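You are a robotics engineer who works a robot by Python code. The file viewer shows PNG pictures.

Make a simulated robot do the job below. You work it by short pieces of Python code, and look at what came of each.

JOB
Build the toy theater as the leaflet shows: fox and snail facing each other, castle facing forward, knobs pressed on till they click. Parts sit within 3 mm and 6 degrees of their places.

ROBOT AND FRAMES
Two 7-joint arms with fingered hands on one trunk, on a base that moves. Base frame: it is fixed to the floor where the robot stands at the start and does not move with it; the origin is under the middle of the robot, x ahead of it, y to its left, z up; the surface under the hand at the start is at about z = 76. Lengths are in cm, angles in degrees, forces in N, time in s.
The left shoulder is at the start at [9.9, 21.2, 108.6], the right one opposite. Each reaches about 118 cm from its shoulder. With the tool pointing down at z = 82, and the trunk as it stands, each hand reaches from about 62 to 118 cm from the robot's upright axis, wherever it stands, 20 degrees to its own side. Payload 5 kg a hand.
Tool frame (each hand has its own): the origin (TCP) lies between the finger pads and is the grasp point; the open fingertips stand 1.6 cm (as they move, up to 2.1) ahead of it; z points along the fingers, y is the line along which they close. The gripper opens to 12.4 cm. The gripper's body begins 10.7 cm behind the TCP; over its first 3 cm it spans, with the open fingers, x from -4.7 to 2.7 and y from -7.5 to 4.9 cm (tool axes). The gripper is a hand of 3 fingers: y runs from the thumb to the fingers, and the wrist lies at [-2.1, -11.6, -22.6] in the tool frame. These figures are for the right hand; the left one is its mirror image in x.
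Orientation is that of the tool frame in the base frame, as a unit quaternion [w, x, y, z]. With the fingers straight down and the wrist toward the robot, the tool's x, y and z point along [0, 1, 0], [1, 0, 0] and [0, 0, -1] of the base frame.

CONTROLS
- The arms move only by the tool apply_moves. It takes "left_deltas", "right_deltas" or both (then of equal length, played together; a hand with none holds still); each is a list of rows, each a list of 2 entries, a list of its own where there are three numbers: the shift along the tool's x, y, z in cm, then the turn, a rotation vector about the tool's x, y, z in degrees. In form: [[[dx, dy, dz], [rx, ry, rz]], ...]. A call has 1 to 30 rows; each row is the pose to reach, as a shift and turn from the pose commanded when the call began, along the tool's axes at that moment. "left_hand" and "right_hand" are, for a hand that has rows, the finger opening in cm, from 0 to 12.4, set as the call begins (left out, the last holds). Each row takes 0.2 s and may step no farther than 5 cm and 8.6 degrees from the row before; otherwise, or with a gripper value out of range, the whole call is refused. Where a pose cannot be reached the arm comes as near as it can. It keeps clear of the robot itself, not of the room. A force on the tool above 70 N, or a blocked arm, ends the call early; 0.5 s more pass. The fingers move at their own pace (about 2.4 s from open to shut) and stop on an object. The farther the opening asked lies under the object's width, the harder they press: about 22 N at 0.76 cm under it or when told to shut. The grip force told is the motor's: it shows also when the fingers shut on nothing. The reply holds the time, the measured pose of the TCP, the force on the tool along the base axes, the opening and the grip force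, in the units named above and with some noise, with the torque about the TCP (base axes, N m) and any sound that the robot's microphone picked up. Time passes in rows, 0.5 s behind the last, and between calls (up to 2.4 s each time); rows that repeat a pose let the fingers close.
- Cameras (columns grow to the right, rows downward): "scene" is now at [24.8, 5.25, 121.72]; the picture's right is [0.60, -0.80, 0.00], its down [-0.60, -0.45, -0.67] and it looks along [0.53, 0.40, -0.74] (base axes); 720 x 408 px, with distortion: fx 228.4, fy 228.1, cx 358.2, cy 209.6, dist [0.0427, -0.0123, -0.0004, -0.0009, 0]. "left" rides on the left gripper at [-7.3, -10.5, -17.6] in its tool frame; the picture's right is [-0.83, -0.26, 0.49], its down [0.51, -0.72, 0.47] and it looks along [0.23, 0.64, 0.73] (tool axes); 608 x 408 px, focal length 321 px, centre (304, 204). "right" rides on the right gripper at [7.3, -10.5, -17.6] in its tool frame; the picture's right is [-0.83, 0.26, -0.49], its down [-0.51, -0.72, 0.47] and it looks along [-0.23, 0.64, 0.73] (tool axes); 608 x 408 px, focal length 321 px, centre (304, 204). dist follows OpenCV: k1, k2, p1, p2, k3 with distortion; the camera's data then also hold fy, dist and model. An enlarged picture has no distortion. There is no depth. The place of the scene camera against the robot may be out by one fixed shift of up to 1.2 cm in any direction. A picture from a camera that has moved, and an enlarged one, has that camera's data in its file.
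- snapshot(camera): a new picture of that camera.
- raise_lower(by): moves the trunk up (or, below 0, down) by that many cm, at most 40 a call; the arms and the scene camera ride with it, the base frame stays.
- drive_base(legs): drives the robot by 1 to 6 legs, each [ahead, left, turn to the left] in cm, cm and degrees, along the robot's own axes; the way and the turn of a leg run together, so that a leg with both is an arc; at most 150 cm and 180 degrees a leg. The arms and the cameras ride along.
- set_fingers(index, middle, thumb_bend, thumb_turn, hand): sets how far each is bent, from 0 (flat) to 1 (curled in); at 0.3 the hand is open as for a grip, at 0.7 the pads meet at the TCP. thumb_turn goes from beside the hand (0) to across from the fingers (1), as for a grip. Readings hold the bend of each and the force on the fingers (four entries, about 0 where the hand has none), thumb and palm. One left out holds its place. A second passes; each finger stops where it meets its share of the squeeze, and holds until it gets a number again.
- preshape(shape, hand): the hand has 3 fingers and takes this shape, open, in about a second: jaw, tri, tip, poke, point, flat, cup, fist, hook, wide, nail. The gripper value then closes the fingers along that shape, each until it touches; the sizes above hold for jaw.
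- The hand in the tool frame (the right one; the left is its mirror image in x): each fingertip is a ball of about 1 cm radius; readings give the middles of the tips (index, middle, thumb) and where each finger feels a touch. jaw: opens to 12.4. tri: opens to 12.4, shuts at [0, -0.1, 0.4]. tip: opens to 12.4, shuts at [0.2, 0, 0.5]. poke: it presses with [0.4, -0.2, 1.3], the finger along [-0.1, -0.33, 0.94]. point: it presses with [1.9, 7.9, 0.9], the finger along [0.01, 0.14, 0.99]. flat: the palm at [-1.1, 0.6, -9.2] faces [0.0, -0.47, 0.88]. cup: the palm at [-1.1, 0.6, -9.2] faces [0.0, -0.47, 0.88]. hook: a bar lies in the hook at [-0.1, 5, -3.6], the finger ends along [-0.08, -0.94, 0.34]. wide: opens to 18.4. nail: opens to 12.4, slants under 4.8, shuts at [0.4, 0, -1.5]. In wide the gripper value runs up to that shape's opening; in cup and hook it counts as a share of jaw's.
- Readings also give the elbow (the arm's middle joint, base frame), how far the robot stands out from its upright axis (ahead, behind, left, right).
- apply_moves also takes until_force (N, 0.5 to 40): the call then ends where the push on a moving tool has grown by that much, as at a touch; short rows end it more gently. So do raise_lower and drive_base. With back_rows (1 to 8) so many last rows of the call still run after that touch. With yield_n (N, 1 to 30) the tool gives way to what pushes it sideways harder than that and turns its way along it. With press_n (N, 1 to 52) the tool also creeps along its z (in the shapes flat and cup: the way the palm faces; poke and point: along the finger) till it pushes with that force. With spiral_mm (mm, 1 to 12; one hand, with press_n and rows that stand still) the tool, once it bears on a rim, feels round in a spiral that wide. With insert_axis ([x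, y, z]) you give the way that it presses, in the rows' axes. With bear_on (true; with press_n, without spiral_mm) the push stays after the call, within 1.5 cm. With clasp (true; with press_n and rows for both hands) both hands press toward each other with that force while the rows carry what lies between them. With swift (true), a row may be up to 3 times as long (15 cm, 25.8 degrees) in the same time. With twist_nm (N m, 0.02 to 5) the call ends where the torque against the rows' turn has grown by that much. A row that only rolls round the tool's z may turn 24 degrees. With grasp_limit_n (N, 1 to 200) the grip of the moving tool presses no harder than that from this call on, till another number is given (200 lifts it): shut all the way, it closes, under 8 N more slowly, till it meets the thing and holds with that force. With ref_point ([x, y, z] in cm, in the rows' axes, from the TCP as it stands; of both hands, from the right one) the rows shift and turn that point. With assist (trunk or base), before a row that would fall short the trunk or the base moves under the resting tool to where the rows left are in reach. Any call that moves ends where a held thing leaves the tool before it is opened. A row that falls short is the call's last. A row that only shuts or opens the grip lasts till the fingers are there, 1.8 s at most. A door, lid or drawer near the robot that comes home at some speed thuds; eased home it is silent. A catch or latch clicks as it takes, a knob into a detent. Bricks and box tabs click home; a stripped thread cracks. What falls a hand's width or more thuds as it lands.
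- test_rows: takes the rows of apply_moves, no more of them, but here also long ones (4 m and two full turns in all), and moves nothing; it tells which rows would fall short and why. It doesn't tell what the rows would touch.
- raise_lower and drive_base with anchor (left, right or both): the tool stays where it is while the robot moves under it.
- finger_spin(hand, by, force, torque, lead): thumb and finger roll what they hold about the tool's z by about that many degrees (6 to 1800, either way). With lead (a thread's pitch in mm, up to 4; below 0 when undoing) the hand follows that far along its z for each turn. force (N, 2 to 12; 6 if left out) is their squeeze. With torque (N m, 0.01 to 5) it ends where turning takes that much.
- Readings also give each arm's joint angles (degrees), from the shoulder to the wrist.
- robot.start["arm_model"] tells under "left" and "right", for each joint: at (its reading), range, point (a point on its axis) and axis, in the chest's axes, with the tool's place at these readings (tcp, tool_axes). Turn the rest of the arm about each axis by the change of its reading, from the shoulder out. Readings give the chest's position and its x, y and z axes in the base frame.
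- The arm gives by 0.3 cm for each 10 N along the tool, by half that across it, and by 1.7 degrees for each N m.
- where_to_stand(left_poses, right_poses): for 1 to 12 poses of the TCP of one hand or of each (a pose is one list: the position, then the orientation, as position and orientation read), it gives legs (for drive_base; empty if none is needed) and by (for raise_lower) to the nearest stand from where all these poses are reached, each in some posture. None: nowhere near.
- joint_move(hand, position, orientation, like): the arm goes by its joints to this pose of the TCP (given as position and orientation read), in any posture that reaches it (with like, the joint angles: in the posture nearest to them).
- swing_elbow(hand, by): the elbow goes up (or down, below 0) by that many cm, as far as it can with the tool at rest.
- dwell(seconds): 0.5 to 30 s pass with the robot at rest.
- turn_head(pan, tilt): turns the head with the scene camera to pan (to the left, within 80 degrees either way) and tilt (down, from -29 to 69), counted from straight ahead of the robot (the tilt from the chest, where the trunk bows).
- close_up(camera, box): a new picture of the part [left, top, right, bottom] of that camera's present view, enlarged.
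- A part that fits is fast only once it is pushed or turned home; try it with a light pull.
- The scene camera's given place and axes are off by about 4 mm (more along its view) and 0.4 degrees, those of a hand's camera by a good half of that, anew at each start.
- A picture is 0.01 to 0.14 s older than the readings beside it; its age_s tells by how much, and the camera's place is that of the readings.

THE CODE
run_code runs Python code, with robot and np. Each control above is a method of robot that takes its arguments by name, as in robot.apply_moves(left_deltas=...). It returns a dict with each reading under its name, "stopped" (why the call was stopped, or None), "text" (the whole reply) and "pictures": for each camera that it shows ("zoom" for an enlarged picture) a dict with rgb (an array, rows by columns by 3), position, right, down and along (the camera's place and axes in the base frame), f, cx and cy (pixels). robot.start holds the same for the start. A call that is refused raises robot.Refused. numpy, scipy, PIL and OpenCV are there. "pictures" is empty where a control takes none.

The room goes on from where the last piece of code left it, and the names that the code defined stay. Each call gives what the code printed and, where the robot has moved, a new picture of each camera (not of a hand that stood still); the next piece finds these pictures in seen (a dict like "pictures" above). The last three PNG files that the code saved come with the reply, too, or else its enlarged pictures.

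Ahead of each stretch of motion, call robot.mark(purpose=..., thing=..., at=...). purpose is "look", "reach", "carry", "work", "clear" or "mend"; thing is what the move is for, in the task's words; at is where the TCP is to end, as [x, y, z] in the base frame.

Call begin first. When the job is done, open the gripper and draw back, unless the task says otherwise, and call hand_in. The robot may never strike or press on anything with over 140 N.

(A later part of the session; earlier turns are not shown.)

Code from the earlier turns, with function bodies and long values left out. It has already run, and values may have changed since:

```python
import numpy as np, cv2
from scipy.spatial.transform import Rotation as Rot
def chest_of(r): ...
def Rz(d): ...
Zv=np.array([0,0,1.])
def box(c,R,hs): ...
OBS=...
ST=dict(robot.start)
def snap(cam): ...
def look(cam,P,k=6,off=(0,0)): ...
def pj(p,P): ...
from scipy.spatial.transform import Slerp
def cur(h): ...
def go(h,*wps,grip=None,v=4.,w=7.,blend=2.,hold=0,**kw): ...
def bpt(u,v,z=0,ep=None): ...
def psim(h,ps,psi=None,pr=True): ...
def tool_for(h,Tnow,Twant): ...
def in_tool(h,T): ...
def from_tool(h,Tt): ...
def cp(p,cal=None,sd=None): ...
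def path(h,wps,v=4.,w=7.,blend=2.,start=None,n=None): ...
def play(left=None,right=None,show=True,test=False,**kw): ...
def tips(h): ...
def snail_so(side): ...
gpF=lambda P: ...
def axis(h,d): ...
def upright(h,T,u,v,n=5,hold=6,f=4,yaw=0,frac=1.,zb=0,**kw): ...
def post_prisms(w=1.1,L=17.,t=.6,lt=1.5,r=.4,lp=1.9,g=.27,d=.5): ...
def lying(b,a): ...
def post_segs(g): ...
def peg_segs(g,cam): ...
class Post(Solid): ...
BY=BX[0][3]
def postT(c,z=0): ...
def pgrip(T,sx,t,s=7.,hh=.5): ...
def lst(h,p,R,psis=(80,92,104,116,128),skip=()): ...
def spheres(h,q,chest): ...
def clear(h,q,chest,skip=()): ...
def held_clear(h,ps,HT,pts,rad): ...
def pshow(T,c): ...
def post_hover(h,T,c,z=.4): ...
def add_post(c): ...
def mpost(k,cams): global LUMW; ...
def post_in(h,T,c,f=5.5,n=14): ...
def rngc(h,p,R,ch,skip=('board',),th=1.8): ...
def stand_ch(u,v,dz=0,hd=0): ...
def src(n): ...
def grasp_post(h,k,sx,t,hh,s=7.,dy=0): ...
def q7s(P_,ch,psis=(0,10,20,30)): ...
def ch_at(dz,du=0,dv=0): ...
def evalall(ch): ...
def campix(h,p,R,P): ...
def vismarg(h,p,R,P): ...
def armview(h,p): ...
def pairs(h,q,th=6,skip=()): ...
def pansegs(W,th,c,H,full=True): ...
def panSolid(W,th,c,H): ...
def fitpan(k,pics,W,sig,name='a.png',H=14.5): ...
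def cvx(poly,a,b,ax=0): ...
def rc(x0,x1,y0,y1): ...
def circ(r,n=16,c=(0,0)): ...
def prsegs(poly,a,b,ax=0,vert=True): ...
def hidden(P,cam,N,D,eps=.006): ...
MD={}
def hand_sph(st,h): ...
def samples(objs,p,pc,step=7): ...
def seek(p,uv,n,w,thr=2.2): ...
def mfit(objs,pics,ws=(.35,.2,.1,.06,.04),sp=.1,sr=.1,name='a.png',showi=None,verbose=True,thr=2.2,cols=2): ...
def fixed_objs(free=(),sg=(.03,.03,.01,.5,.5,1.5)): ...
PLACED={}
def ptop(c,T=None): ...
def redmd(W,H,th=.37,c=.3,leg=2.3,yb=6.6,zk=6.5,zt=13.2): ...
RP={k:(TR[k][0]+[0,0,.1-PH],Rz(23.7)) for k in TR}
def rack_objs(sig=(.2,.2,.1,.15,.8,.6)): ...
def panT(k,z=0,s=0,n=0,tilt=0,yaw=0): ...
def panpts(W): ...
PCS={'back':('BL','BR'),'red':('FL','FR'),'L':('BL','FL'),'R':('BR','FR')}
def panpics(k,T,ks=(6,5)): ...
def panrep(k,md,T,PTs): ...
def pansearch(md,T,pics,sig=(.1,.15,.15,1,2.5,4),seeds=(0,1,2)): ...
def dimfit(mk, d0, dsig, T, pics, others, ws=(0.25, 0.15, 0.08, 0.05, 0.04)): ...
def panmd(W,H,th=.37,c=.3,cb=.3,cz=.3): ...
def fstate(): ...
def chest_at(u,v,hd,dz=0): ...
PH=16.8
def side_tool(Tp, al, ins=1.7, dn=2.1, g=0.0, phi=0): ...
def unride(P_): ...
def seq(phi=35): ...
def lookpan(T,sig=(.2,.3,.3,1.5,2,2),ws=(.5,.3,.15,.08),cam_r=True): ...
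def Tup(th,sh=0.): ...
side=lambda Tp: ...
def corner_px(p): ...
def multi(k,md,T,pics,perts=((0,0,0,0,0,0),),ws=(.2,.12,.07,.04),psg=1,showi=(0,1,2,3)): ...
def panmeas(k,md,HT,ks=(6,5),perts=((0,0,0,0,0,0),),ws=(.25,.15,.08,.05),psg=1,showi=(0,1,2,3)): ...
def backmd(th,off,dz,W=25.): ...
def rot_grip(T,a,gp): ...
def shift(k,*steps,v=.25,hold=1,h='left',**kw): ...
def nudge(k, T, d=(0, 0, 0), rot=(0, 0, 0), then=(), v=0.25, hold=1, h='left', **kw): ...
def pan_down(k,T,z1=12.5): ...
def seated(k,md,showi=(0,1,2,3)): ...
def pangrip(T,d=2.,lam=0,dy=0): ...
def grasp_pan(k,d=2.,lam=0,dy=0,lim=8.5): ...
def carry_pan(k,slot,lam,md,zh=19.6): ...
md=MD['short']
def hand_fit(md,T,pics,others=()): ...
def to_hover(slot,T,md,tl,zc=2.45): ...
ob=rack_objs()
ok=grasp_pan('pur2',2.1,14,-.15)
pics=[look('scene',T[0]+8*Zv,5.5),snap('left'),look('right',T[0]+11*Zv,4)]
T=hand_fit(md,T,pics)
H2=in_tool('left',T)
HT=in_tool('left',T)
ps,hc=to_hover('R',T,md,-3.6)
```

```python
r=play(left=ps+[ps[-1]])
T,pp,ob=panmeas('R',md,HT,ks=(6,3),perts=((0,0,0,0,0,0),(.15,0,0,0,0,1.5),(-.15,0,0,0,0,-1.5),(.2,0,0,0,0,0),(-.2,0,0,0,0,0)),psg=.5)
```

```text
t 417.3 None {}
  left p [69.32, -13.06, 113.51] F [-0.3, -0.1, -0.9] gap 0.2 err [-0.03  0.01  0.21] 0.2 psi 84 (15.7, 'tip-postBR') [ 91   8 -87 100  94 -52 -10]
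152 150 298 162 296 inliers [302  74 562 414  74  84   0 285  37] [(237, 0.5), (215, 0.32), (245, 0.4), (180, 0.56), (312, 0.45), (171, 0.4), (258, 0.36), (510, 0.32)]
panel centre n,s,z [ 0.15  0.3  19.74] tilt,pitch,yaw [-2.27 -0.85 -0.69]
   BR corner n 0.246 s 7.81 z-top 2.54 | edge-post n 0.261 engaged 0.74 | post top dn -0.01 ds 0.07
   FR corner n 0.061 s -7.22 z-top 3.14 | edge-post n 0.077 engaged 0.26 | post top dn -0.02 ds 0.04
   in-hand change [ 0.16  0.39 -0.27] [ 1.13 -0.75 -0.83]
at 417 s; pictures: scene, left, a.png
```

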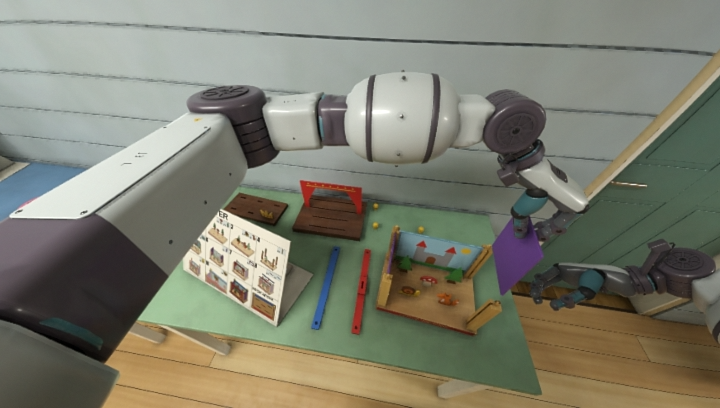

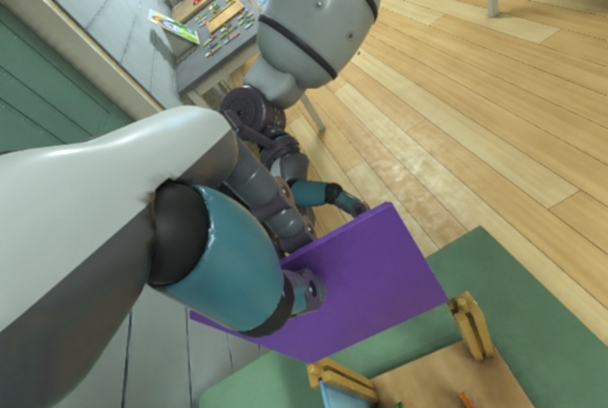

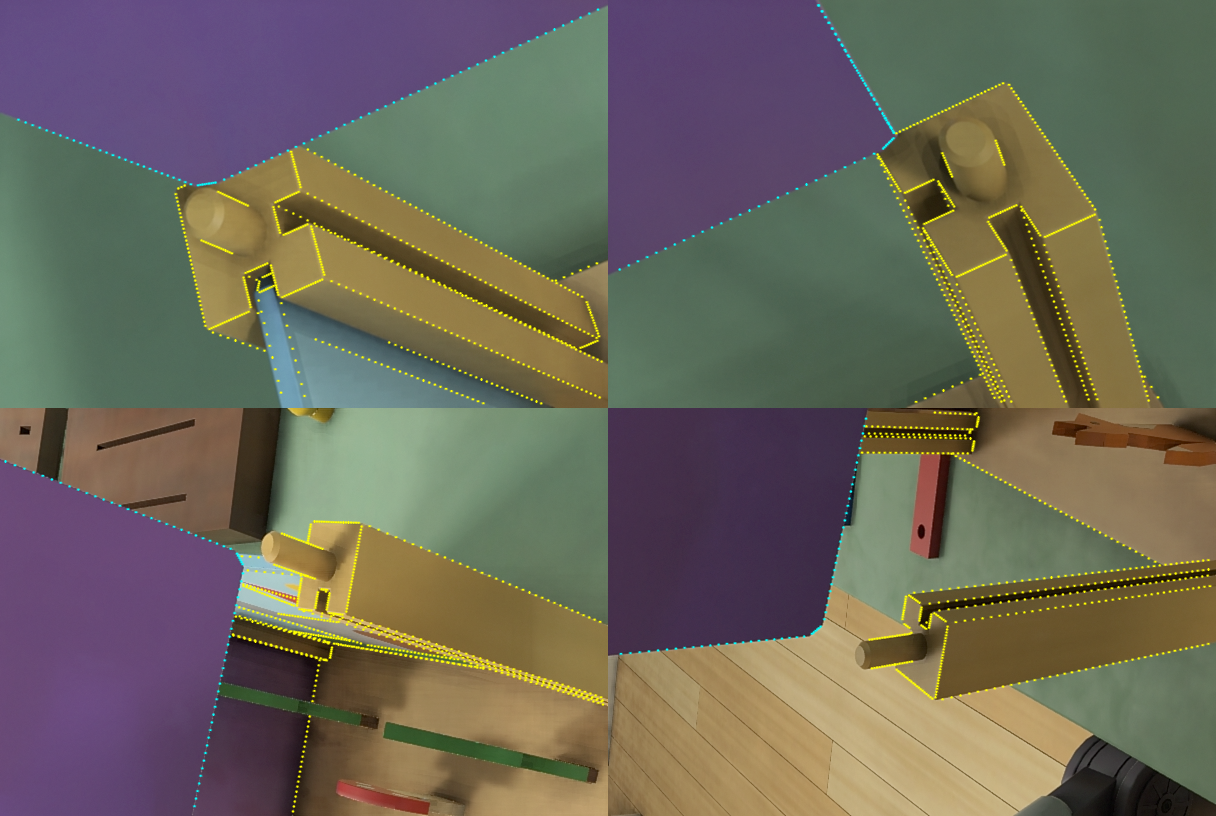

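```python
HT=in_tool('left',T)
a=tool_for('left',T,panT('R',19.5,s=-.12,tilt=-3.6));b=tool_for('left',T,panT('R',16.9+.5+.47,s=-.12,tilt=-3.6))
r=go('left',a+(.35,),b+(.7,),blend=.5,w=1.5,hold=1)
T,pp,ob=panmeas('R',md,HT,ks=(6,3),perts=((0,0,0,0,0,0),(.15,0,0,0,0,1.5),(-.15,0,0,0,0,-1.5),(.2,0,0,0,0,0),(-.2,0,0,0,0,0)),psg=.5)
```

```text
t 418.5 None {}
  left p [69.39, -13.09, 111.72] F [0.3, 0.0, -0.9] gap 0.2 err [0.12 0.06 0.09] 0.5 psi 84 (14.0, 'tip-postBR') [ 91   8 -88  99  94 -52 -10]
320 321 163 320 155 inliers [323  61 508 407  53  84   0 269  36] [(217, 0.57), (206, 0.36), (208, 0.37), (169, 0.53), (305, 0.44), (174, 0.43), (231, 0.37), (511, 0.32)]
panel centre n,s,z [ 0.19  0.05 18.07] tilt,pitch,yaw [-3.19 -0.65 -0.13]
   BR corner n 0.211 s 7.56 z-top 0.75 | edge-post n 0.229 engaged 0.50 | post top dn -0.02 ds 0.06
   FR corner n 0.170 s -7.45 z-top 1.59 | edge-post n 0.188 engaged 0.49 | post top dn -0.02 ds 0.04
   in-hand change [ 0.12 -0.05  0.11] [ 0.06 -0.3  -0.  ]
at 419 s; pictures: scene, left, a.png
```

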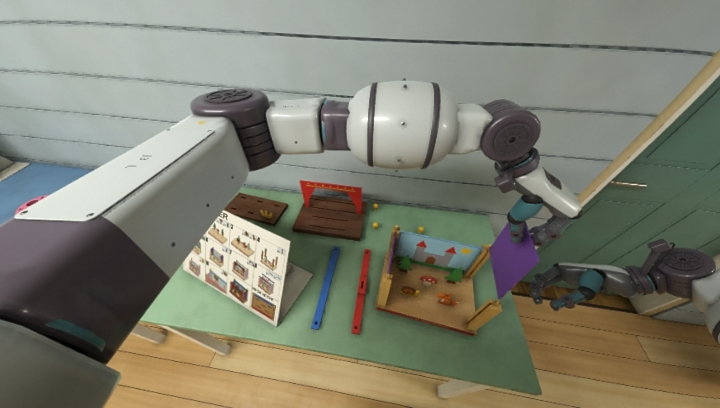

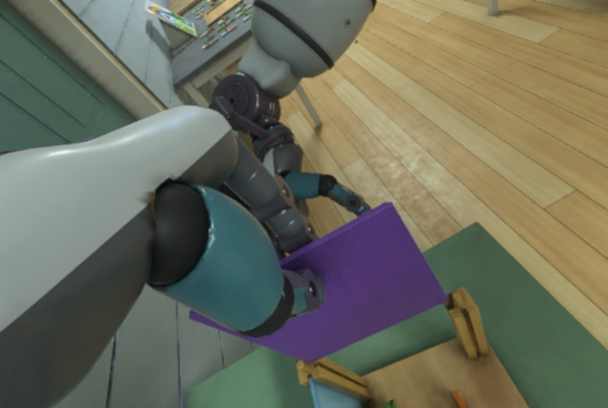

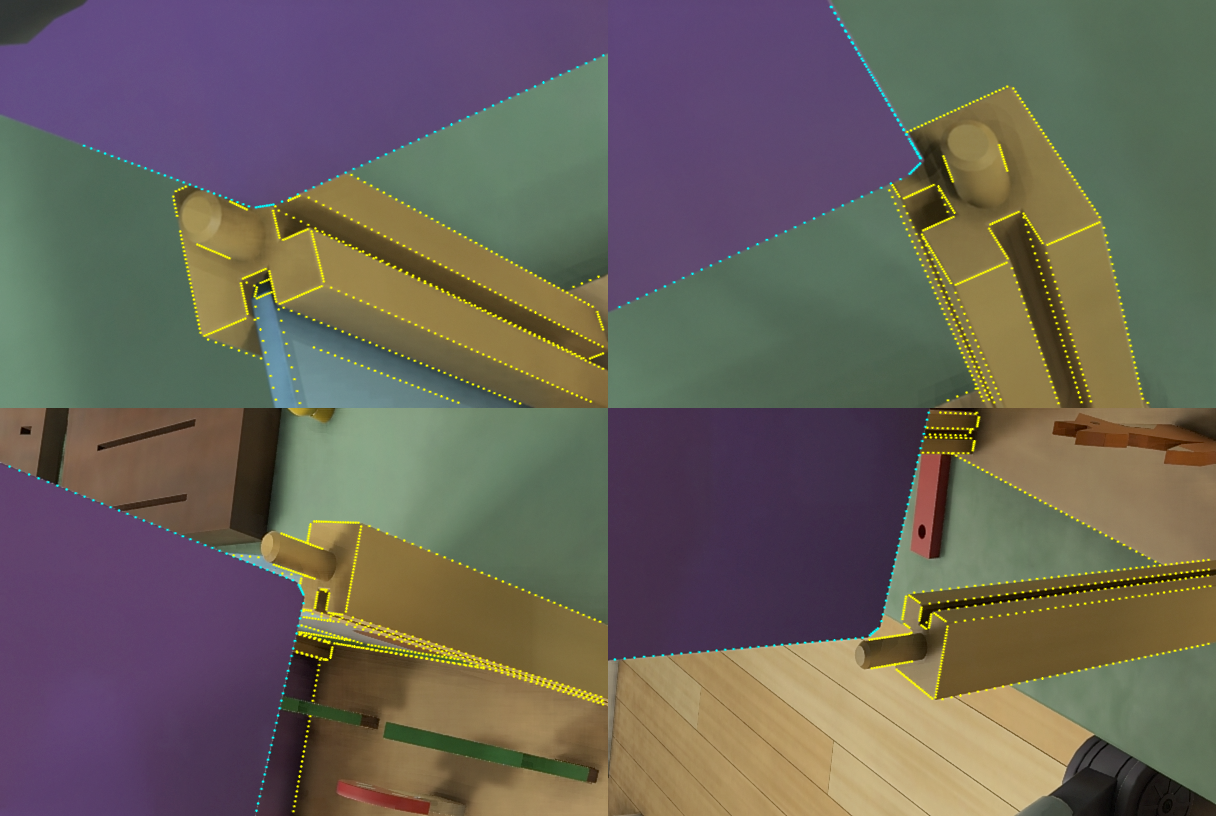

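```python
HT=in_tool('left',T)
r=shift('R',(-.22,-.2,-.15),(0,0,-.35),v=.15)
T,pp,ob=panmeas('R',md,HT,ks=(6,3),perts=((0,0,0,0,0,0),(.15,0,0,0,0,1.5),(-.15,0,0,0,0,-1.5),(.2,0,0,0,0,0),(-.2,0,0,0,0,0)),psg=.5)
```

```text
t 420.0 None {}
  left p [68.96, -12.99, 111.03] F [-0.3, -0.6, 0.0] gap 0.2 err [-0.1  -0.01 -0.13] 0.3 psi 84 (13.7, 'tip-postBR') [ 90   8 -88 100  93 -51  -9]
305 186 236 306 305 inliers [306  58 492 389  46  84   0 269  37] [(203, 0.63), (193, 0.32), (197, 0.26), (162, 0.54), (300, 0.45), (175, 0.44), (223, 0.34), (512, 0.32)]
panel centre n,s,z [-0.08 -0.27 17.39] tilt,pitch,yaw [-3.23 -0.59 -0.14]
   BR corner n -0.056 s 7.24 z-top 0.06 | edge-post n -0.019 engaged 0.20 | post top dn -0.04 ds 0.04
   FR corner n -0.096 s -7.78 z-top 0.91 | edge-post n -0.064 engaged 0.80 | post top dn -0.03 ds 0.02
   in-hand change [-0.06  0.09  0.01] [0.09 0.16 0.01]
at 420 s; pictures: scene, left, a.png
```

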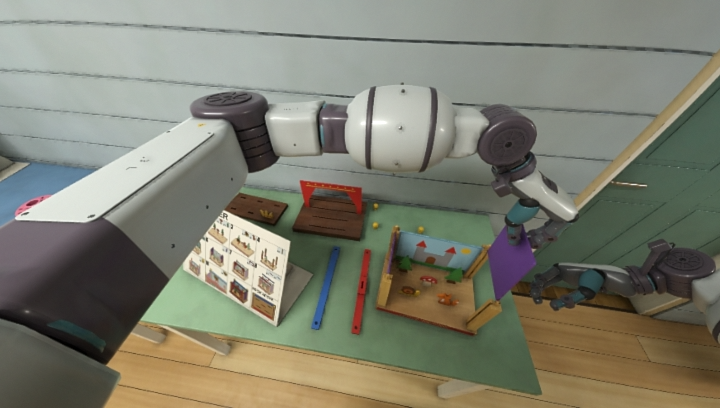

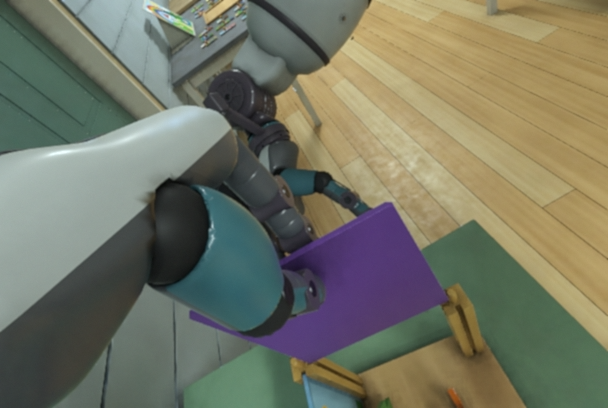

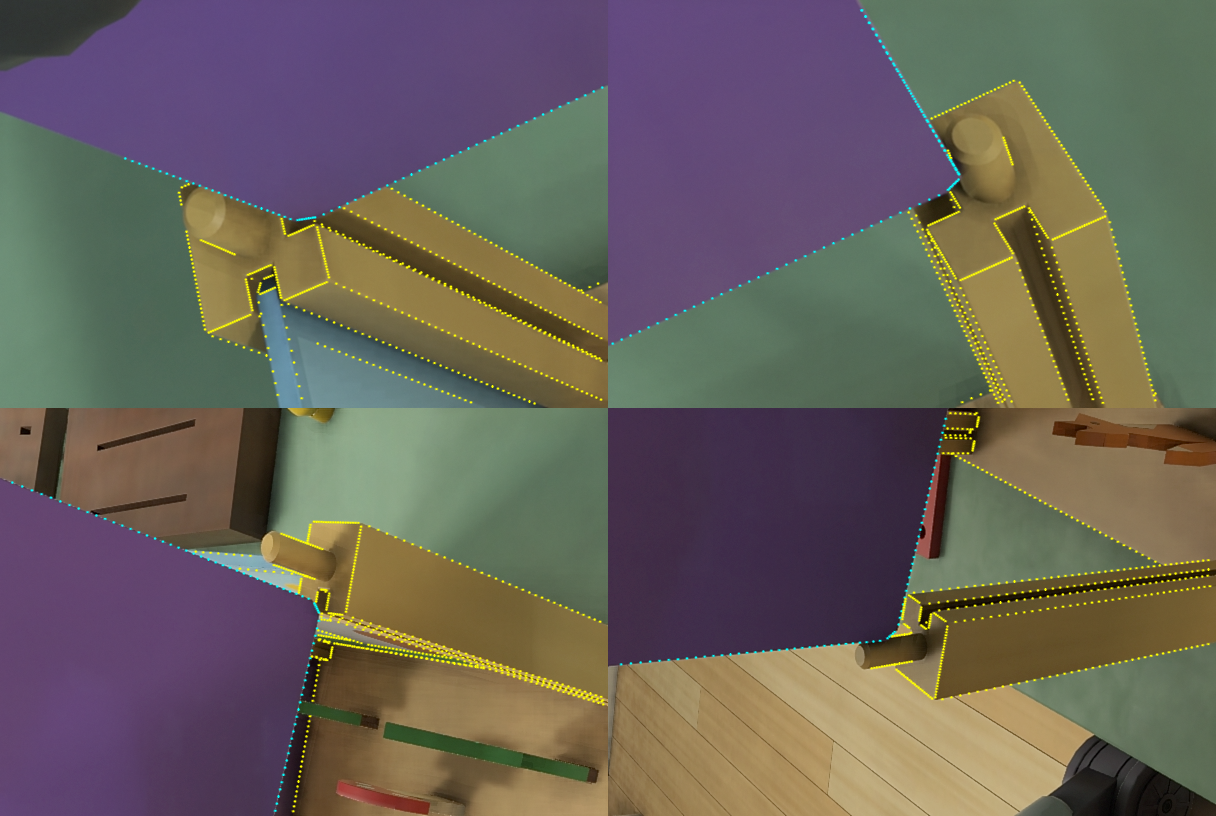

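```python
HT=in_tool('left',T)
r=shift('R',(.03,0,-.6),(.02,.55,0),(0,0,-1.3),(0,-.3,0),v=.28)
T,pp,ob=panmeas('R',md,HT,ks=(6,3),perts=((0,0,0,0,0,0),(.15,0,0,0,0,1.5),(-.15,0,0,0,0,-1.5),(.2,0,0,0,0,0),(-.2,0,0,0,0,0)),psg=1)
```

```text
t 422.6 None {}
  left p [69.22, -12.99, 109.12] F [-0.5, 0.8, -0.3] gap 0.21 err [-0.05 -0.04 -0.09] 0.2 psi 84 (11.8, 'tip-postBR') [ 89   8 -89  99  92 -51 -10]
302 209 216 303 301 inliers [305  50 464 384  38  81   0 239  17] [(178, 0.55), (191, 0.36), (144, 0.26), (134, 0.39), (291, 0.41), (181, 0.47), (186, 0.41), (506, 0.32)]
panel centre n,s,z [-0.01 -0.21 15.42] tilt,pitch,yaw [-4.36 -0.51 -0.61]
   BR corner n 0.072 s 7.28 z-top -2.05 | edge-post n 0.065 engaged 0.37 | post top dn -0.01 ds 0.06
   FR corner n -0.092 s -7.71 z-top -0.91 | edge-post n -0.058 engaged 0.50 | post top dn -0.04 ds -0.14
   in-hand change [-0.02 -0.19 -0.07] [-1.13  0.09 -0.46]
at 423 s; pictures: scene, left, a.png
```

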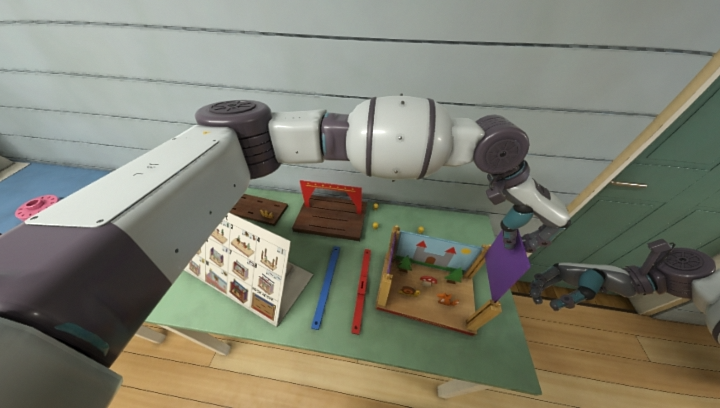

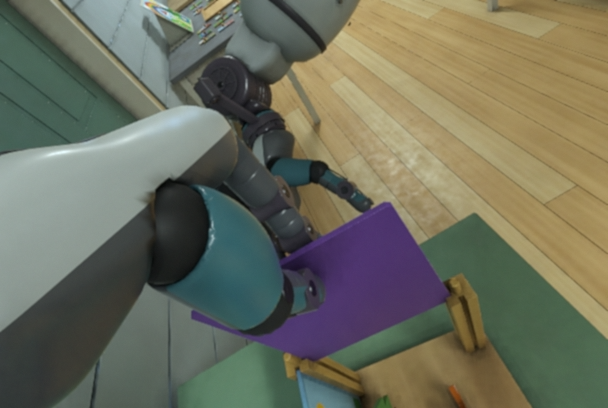

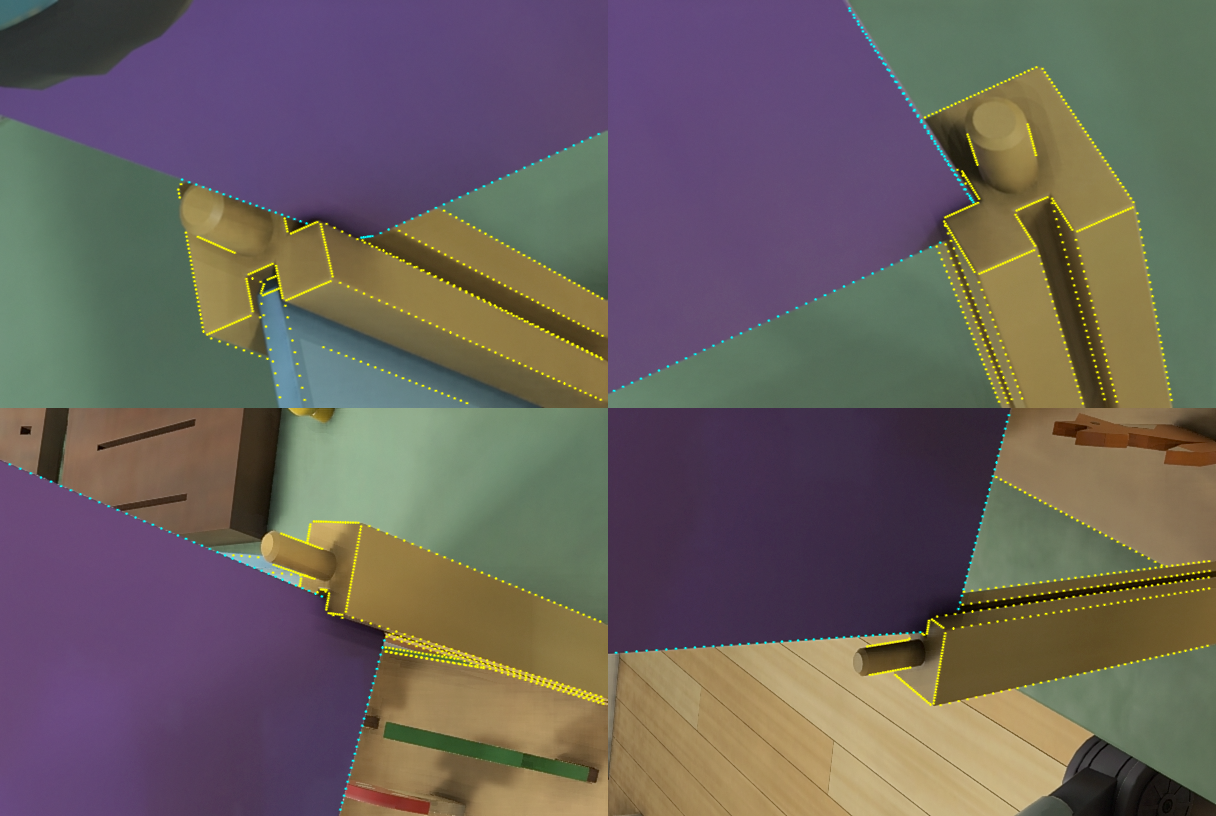

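```python
HT=in_tool('left',T)
a=[tool_for('left',T,panT('R',z)) for z in (12.5,1,-.1)]
ps=path('left',[a[0]+(.9,),a[1]+(1.5,),a[2]+(.3,)],w=1,blend=1.);o_=psim('left',ps)
Pl,rl,_=spheres('left',o_[-1][1],chest_of(ST));Pr,rr,_=spheres('right',ST['right_joint angles'],chest_of(ST))
dd=(np.linalg.norm(Pl[:,None]-Pr[None],axis=2)-rl[:,None]-rr[None]).min();print('hands apart',dd)
if dd>2 and min(x[2] for x in o_)[0]>1.5:
    pan_down('R',T);Ts_=seated('R',md)
```

```text
unreach 0 min (3.0, 'fing-postFR') psi [84, 84, 84, 84, 84, 84] end q [ 80.   7. -98.  97.  77. -42. -10.] marg 30
hands apart 8.183286802542005
t 426.1 None {}
  left p [68.24, -13.34, 94.74] F [0.1, -0.5, -0.7] gap 0.24 err [-0.16  0.07  0.04] 0.2 psi 85 (3.0, 'fing-postFR') [ 81   7 -99  97  78 -41  -9]
t 428.1 stopped in row 6 (left hand): the force on the tool changed by as much as was asked; the commanded pose now lies on the row's line, as far along as the tool got {}
  left p [68.45, -13.34, 93.64] F [-0.2, -0.3, 0.9] gap 0.27 err [0.05 0.07 0.19] 0.2 psi 85 (2.9, 'fing-postFR') [ 80   7 -99  96  78 -41 -10]
  tips [[-0.98, 0.79, 0.45], [1.45, 0.85, 0.4], [-0.07, -1.26, 0.33]] ff [4.2, 2.6, 7.0]
bottom at [  0.01 -13.12  -0.07]
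inliers [132  98  96 311  38  48   0 218  21] [(204, 0.35), (169, 0.32), (205, 0.38), (119, 0.3), (386, 0.28)]
panel centre n,s,z [ 0.06 -0.02 -0.1 ] tilt,pitch,yaw [ 0.13  0.02 -0.03]
   BR corner n 0.064 s 7.50 z-top -16.98 | edge-post n 0.060 engaged 0.43 | post top dn 0.01 ds 0.03
   FR corner n 0.055 s -7.54 z-top -17.01 | edge-post n 0.073 engaged 0.58 | post top dn -0.01 ds 0.01
[(array([0.04, 0.05, 0.01]), -0.2), (array([ 0.03, -0.01,  0.  ]), -1.0), (array([0.01, 0.01, 0.  ]), -0.2), (array([ 0.03,  0.05, -0.  ]), -1.3)]
at 428 s; pictures: scene, left, a.png
```

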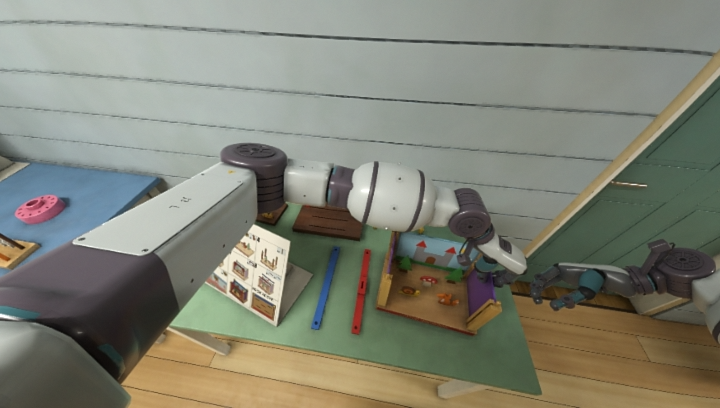

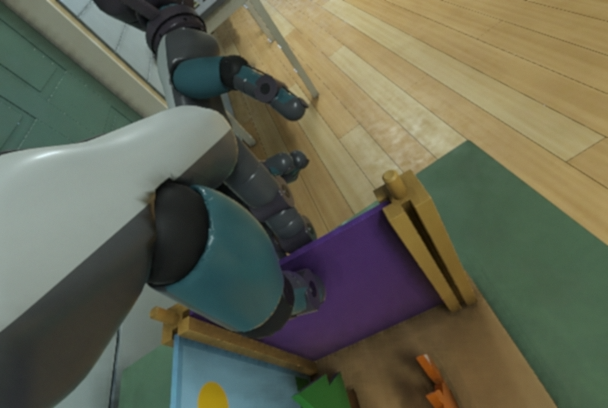

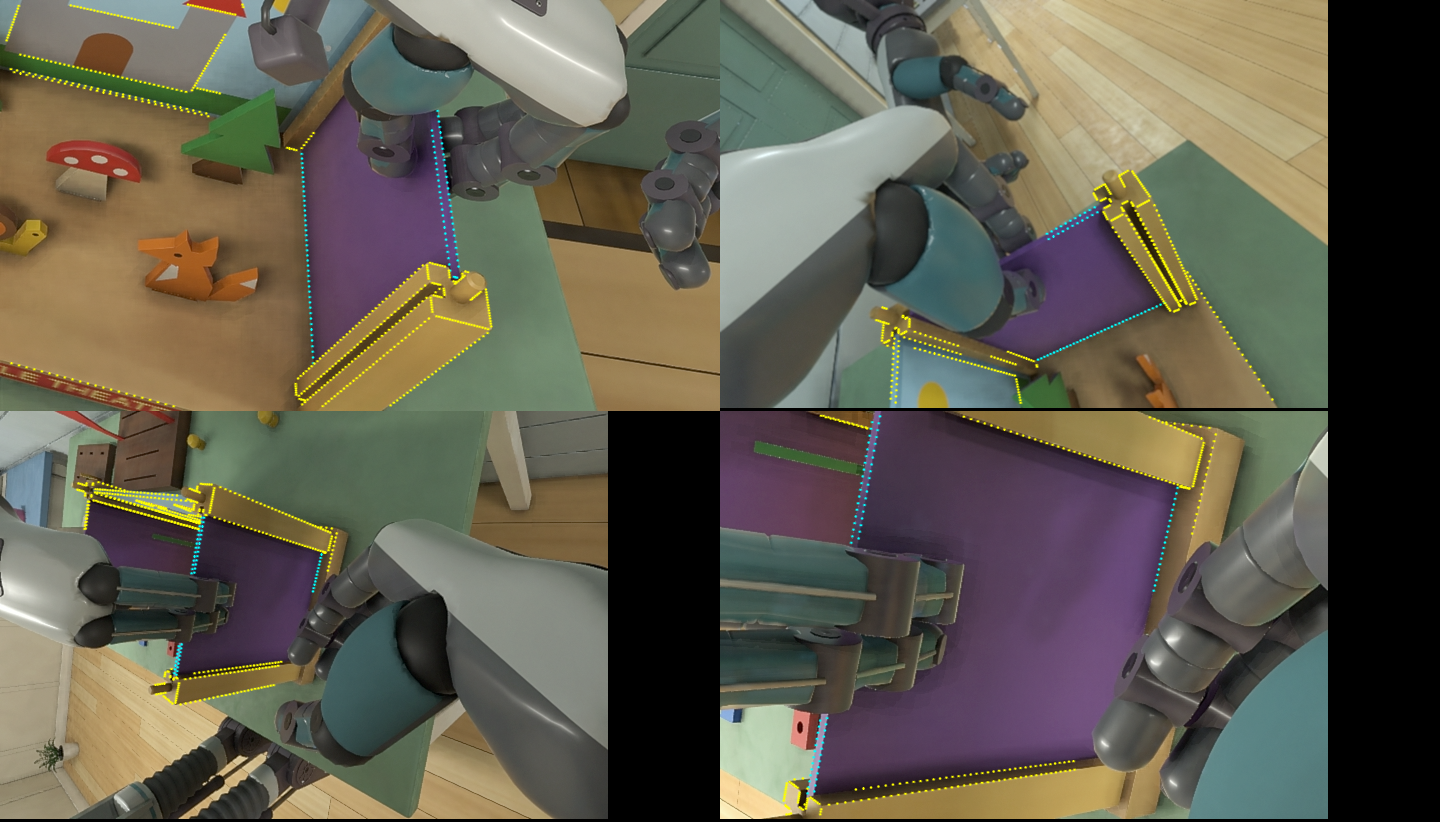

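```python
PLACED['R']=(md,panT('R',0.0))
g=pangrip(RP['red'],2.3,0,-.1);p,R=cur('left');sl=Slerp([0,1],Rot.from_matrix([R,g[1]]))
w=[(p+3*Zv,R,1.5),(p+8*Zv+[0,2,0],sl(.04).as_matrix()),(np.r_[(p*.5+g[0]*.5)[:2],104],sl(.55).as_matrix()),(g[0]+9.5*Zv,g[1]),(g[0]+5.7*Zv,g[1],1.5)]
ps=path('left',w,v=4.4,w=7.5,blend=2.,start=(p,R));o_=psim('left',ps);print(len(ps),g[0]);print(play(left=ps,test=True))
OBS['R']=box(bpt(0,-13.2,8.4),Rz(BY-90),[.2,7.5,8.4]);print([x[2] for x in o_])
```

```text
unreach 0 min (2.1, 'tip-pan_red') psi [85, 85, 85, 85, 85, 85, 85, 85] end q [ 78.  42. -84.  91.  47. -59.  54.] marg 30
22 [75.96 46.62 90.99]
every row is in reach
left fingertips at the last pose, as now bent (base frame): [[77.0, 46.0, 96.4], [76.1, 48.3, 96.4], [74.8, 46.1, 96.5]]
[(3.1, 'fing-postFR'), (3.3, 'fing-postFR'), (4.2, 'fing-postFR'), (5.7, 'tip-postBR'), (5.5, 'tip-postBR'), (6.5, 'tip-back'), (5.8, 'tip-back'), (5.7, 'tip-back'), (6.1, 'tip-back'), (4.8, 'tip-postBL'), (5.1, 'tip-postBL'), (6.6, 'tip-postBL'), (9.4, 'tip-postBL'), (11.1, 'tip-pan_red'), (8.8, 'tip-pan_red'), (7.4, 'tip-pan_red'), (6.3, 'tip-pan_red'), (5.6, 'tip-pan_red'), (4.7, 'tip-pan_red'), (3.4, 'tip-pan_red'), (2.4, 'tip-pan_red'), (2.1, 'tip-pan_red')]
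at 428 s; pictures: scene
```

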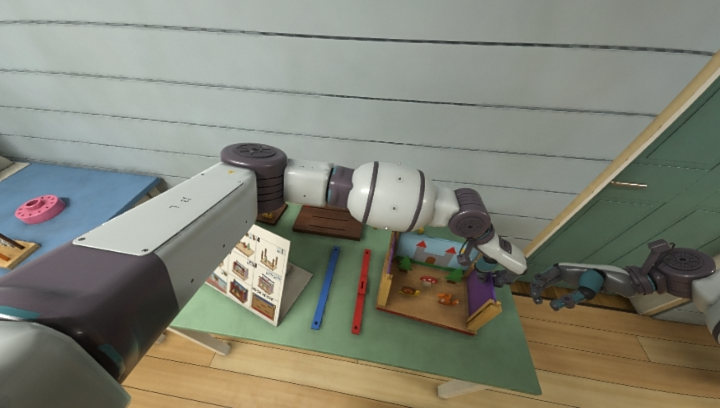

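```python
robot.mark(purpose='clear',thing='second purple side panel',at=list(map(float,p+8*Zv)))
r=play(left=[(p,R)]*3+ps[:4],left_hand=1.6)
robot.mark(purpose='reach',thing='red front frame',at=list(map(float,g[0])))
r=play(left=ps[4:])
pics=[snap('left'),look('left',RP['red'][0]+13*Zv,1.5),look('scene',RP['red'][0]+10*Zv,5),look('right',RP['red'][0]+13*Zv,5)]
ob=rack_objs();mfit(ob,pics,ws=(.3,.15,.08))
for o in ob: print(o['n'],(o['T'][0]+PH*o['T'][1][:,2]),(RP[o['n']][0]+PH*RP[o['n']][1][:,2]),Rot.from_matrix(RP[o['n']][1].T@o['T'][1]).as_rotvec(degrees=True))
tips('left');print(MD['red'].keys(),len(MD['red']['segs']))
```

```text
t 430.8 None {}
  left p [68.67, -11.59, 99.44] F [-1.2, 0.7, -0.2] gap 1.69 err [ 0.15  0.02 -0.22] 0.3 psi 85 (2.3, 'tip-R') [ 84  10 -96 101  77 -44  -4]
t 434.6 None {}
  left p [75.98, 46.65, 97.06] F [-0.9, 0.0, -1.0] gap 1.69 err [0.02 0.03 0.37] 0.2 psi 89 (2.5, 'tip-pan_red') [ 82  43 -89  92  49 -57  56]
inliers [151] [(37, 0.46), (50, 0.34), (65, 0.16), (15, 0.08)]
red [76.16 46.98 93.32] [75.97 46.96 93.29] [0.   0.33 0.11]
  tips [[-0.93, 1.73, 0.45], [1.61, 1.74, 0.35], [-0.04, -1.89, 0.29]] ff [0.0, 0.0, 0.0]
dict_keys(['segs', 'occ', 'W', 'H', 'all']) 28
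at 435 s; pictures: scene, left, a.png
```

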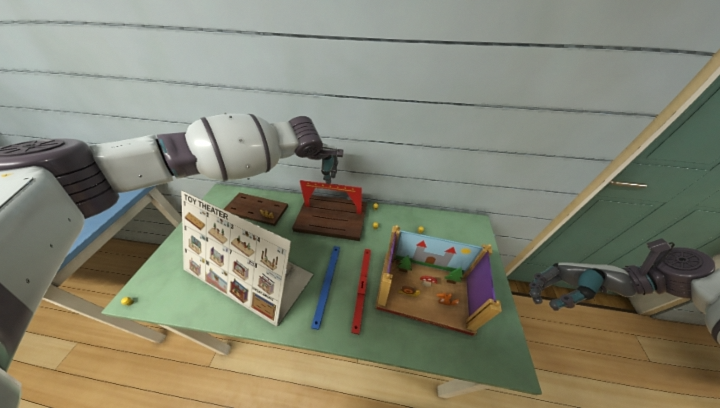

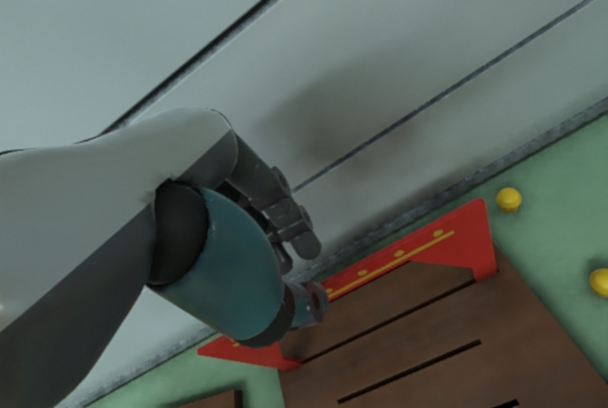

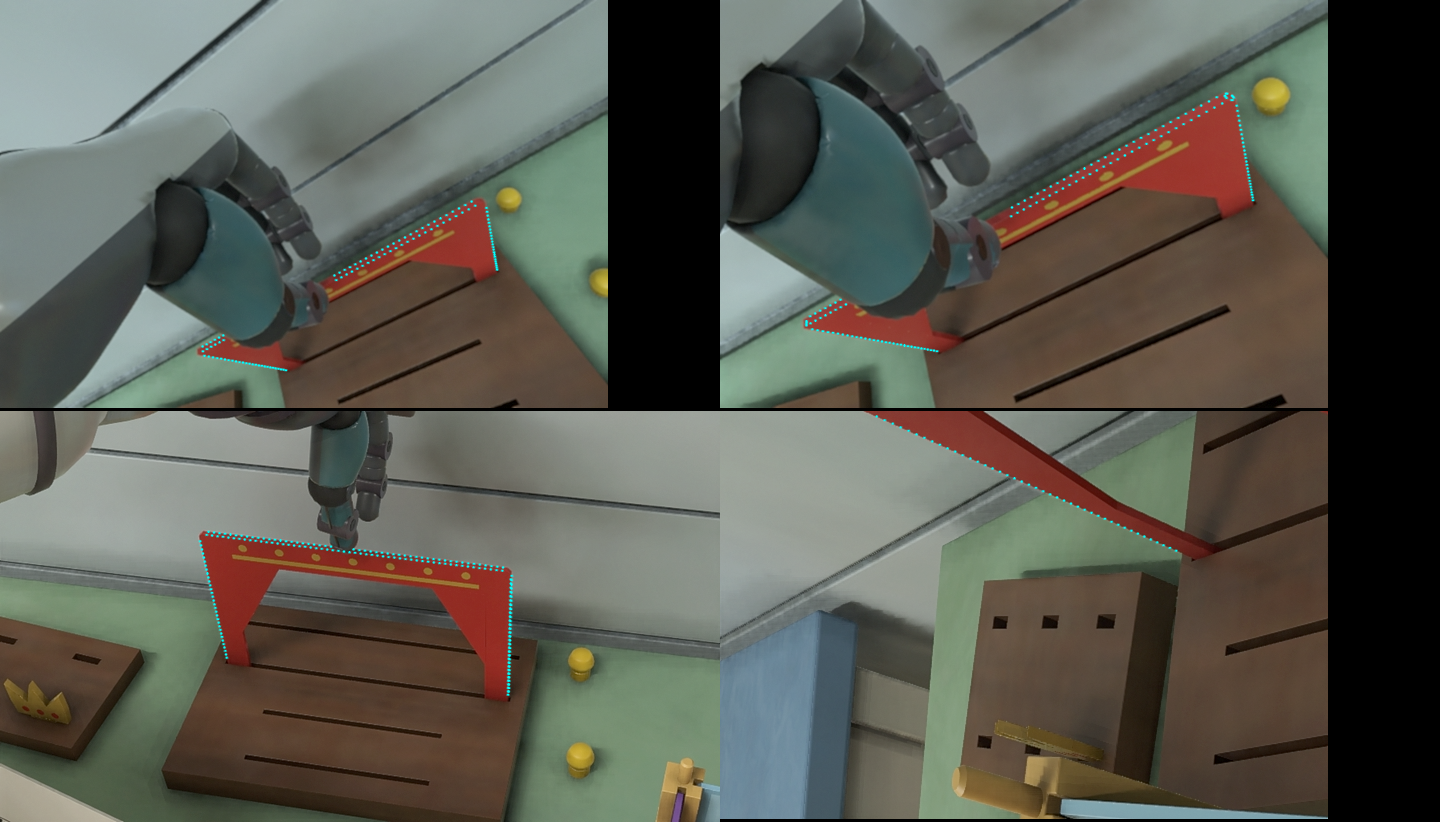

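```python
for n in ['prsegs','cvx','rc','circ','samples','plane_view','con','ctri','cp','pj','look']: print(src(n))
print(MD['red']['segs'][:3],MD['red']['occ'],MD['red']['all'] if np.size(MD['red']['all'])<50 else 'big')
Tr=ob[0]['T'];RP['red']=((Tr[0]+RP['red'][0])/2,Slerp([0,1],Rot.from_matrix([Tr[1],RP['red'][1]]))(.5).as_matrix())
pc=cp(pics[2]);ys=np.arange(14,-14,-.025);zs=np.arange(18,0,-.025);Y,Z=np.meshgrid(ys,zs);P=Tr[0]+np.c_[np.full(Y.size,-.2),Y.ravel(),Z.ravel()]@Tr[1].T
uv=pj(pc,P).reshape(Y.shape+(2,)).astype(np.float32);im=cv2.remap(pics[2]['rgb'],uv[...,0],uv[...,1],cv2.INTER_CUBIC)
for y in range(-13,14): cv2.line(im,(int((14-y)*40),0),(int((14-y)*40),720),(255,255,255) if y%5==0 else (90,90,90),1)
for z in range(1,18): cv2.line(im,(0,int((18-z)*40)),(1120,int((18-z)*40)),(255,255,255) if z%5==0 else (90,90,90),1)
from PIL import Image;Image.fromarray(im).save('a.png')
```

```text
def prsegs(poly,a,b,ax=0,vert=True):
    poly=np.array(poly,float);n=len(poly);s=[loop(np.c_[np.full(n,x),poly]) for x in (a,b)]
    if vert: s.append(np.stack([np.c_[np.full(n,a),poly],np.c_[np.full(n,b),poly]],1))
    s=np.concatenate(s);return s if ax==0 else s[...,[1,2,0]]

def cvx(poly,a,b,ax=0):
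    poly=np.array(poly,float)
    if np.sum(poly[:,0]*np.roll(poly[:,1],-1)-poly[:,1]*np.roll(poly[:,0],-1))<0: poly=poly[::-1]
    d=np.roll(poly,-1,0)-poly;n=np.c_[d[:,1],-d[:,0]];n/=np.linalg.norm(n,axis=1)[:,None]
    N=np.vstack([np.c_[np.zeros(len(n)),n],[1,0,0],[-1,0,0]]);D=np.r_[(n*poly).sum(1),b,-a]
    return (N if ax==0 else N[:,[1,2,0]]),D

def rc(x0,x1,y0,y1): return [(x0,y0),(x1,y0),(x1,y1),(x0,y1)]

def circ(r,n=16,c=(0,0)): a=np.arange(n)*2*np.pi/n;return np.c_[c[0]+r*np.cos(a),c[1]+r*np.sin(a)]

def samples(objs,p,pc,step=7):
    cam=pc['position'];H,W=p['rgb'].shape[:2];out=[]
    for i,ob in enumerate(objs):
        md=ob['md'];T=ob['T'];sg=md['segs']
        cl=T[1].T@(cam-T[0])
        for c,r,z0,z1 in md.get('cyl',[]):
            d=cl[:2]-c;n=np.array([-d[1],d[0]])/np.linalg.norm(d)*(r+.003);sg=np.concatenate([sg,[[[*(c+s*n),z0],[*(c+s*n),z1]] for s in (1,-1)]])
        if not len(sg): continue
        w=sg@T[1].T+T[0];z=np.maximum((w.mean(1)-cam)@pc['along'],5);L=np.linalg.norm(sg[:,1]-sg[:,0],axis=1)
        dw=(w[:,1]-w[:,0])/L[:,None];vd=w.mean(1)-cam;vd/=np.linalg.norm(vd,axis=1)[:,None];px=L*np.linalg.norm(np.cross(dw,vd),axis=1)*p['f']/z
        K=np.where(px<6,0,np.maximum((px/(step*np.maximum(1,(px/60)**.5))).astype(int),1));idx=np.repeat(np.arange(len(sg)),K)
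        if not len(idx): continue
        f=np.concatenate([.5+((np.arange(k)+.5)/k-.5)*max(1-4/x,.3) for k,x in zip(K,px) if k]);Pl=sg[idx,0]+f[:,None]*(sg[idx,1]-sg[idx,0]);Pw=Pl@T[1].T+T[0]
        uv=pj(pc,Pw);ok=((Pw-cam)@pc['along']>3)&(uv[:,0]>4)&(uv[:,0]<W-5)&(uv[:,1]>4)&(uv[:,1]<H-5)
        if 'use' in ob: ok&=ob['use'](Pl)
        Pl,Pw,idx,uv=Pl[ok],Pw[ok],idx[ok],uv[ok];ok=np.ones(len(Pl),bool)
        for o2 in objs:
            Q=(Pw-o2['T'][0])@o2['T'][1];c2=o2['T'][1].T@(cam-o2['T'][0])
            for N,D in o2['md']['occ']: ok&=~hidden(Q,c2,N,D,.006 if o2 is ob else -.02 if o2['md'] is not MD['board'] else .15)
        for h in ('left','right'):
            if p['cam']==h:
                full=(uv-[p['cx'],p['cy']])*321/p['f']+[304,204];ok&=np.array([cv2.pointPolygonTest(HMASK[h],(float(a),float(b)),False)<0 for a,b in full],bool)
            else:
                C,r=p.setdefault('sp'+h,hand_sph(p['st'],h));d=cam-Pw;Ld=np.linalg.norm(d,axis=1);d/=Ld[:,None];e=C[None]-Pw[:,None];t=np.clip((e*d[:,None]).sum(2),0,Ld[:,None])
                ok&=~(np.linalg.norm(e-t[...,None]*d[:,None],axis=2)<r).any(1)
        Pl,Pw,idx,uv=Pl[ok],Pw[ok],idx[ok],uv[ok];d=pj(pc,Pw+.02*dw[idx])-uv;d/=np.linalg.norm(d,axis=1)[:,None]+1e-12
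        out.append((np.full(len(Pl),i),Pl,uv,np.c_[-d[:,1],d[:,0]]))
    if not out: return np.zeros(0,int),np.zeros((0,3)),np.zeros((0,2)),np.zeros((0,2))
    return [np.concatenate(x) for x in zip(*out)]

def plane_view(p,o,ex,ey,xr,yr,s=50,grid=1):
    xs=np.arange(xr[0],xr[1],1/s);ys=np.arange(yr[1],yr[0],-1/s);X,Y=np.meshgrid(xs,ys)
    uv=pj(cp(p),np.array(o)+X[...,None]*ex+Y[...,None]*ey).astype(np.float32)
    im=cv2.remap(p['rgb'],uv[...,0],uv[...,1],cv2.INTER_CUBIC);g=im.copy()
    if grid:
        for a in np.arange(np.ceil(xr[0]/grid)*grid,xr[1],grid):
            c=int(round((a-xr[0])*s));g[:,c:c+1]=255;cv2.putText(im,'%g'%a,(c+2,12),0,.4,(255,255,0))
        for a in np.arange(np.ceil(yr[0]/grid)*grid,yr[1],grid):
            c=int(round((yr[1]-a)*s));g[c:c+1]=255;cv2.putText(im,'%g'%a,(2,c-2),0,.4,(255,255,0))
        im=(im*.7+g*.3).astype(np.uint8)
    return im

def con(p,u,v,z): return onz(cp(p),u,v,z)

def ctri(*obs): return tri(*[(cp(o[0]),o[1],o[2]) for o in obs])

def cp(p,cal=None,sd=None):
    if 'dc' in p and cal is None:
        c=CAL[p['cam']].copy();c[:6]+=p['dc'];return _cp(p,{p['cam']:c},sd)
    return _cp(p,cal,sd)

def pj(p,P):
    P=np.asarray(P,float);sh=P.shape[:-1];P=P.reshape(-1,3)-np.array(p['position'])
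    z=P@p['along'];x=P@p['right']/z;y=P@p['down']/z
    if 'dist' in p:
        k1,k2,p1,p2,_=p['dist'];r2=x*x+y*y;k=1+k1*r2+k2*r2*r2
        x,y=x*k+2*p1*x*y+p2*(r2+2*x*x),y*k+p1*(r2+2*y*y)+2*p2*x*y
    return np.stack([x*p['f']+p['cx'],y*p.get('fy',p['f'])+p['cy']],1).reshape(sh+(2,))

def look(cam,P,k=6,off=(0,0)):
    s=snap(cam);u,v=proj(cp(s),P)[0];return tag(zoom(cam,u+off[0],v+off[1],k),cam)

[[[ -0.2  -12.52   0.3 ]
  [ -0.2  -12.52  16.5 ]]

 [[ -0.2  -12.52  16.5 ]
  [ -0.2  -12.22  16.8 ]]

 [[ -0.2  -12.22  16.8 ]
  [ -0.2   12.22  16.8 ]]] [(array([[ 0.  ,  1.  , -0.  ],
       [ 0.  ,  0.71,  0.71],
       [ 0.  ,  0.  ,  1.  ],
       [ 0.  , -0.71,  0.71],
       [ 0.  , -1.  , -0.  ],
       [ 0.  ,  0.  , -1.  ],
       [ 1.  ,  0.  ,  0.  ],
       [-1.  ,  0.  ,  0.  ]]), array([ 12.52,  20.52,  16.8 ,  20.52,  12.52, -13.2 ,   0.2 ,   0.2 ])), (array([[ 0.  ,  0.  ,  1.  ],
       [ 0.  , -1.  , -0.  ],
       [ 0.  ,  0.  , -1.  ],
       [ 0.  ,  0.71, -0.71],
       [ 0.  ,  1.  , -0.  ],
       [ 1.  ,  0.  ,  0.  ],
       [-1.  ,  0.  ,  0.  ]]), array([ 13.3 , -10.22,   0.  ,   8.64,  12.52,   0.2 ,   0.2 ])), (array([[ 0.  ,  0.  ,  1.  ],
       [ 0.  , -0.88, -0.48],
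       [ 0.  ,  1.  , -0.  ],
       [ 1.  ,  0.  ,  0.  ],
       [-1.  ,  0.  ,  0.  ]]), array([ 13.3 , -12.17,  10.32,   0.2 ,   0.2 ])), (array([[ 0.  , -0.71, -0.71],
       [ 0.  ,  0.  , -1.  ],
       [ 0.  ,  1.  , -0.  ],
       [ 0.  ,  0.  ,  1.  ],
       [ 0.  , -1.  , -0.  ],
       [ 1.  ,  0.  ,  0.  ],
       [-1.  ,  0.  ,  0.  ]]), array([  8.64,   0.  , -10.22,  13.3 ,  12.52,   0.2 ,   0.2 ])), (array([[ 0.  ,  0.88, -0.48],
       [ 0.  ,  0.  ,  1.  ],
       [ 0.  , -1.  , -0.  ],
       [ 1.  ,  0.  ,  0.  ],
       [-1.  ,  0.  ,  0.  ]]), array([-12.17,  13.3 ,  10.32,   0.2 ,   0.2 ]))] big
at 435 s; pictures: a.png
```

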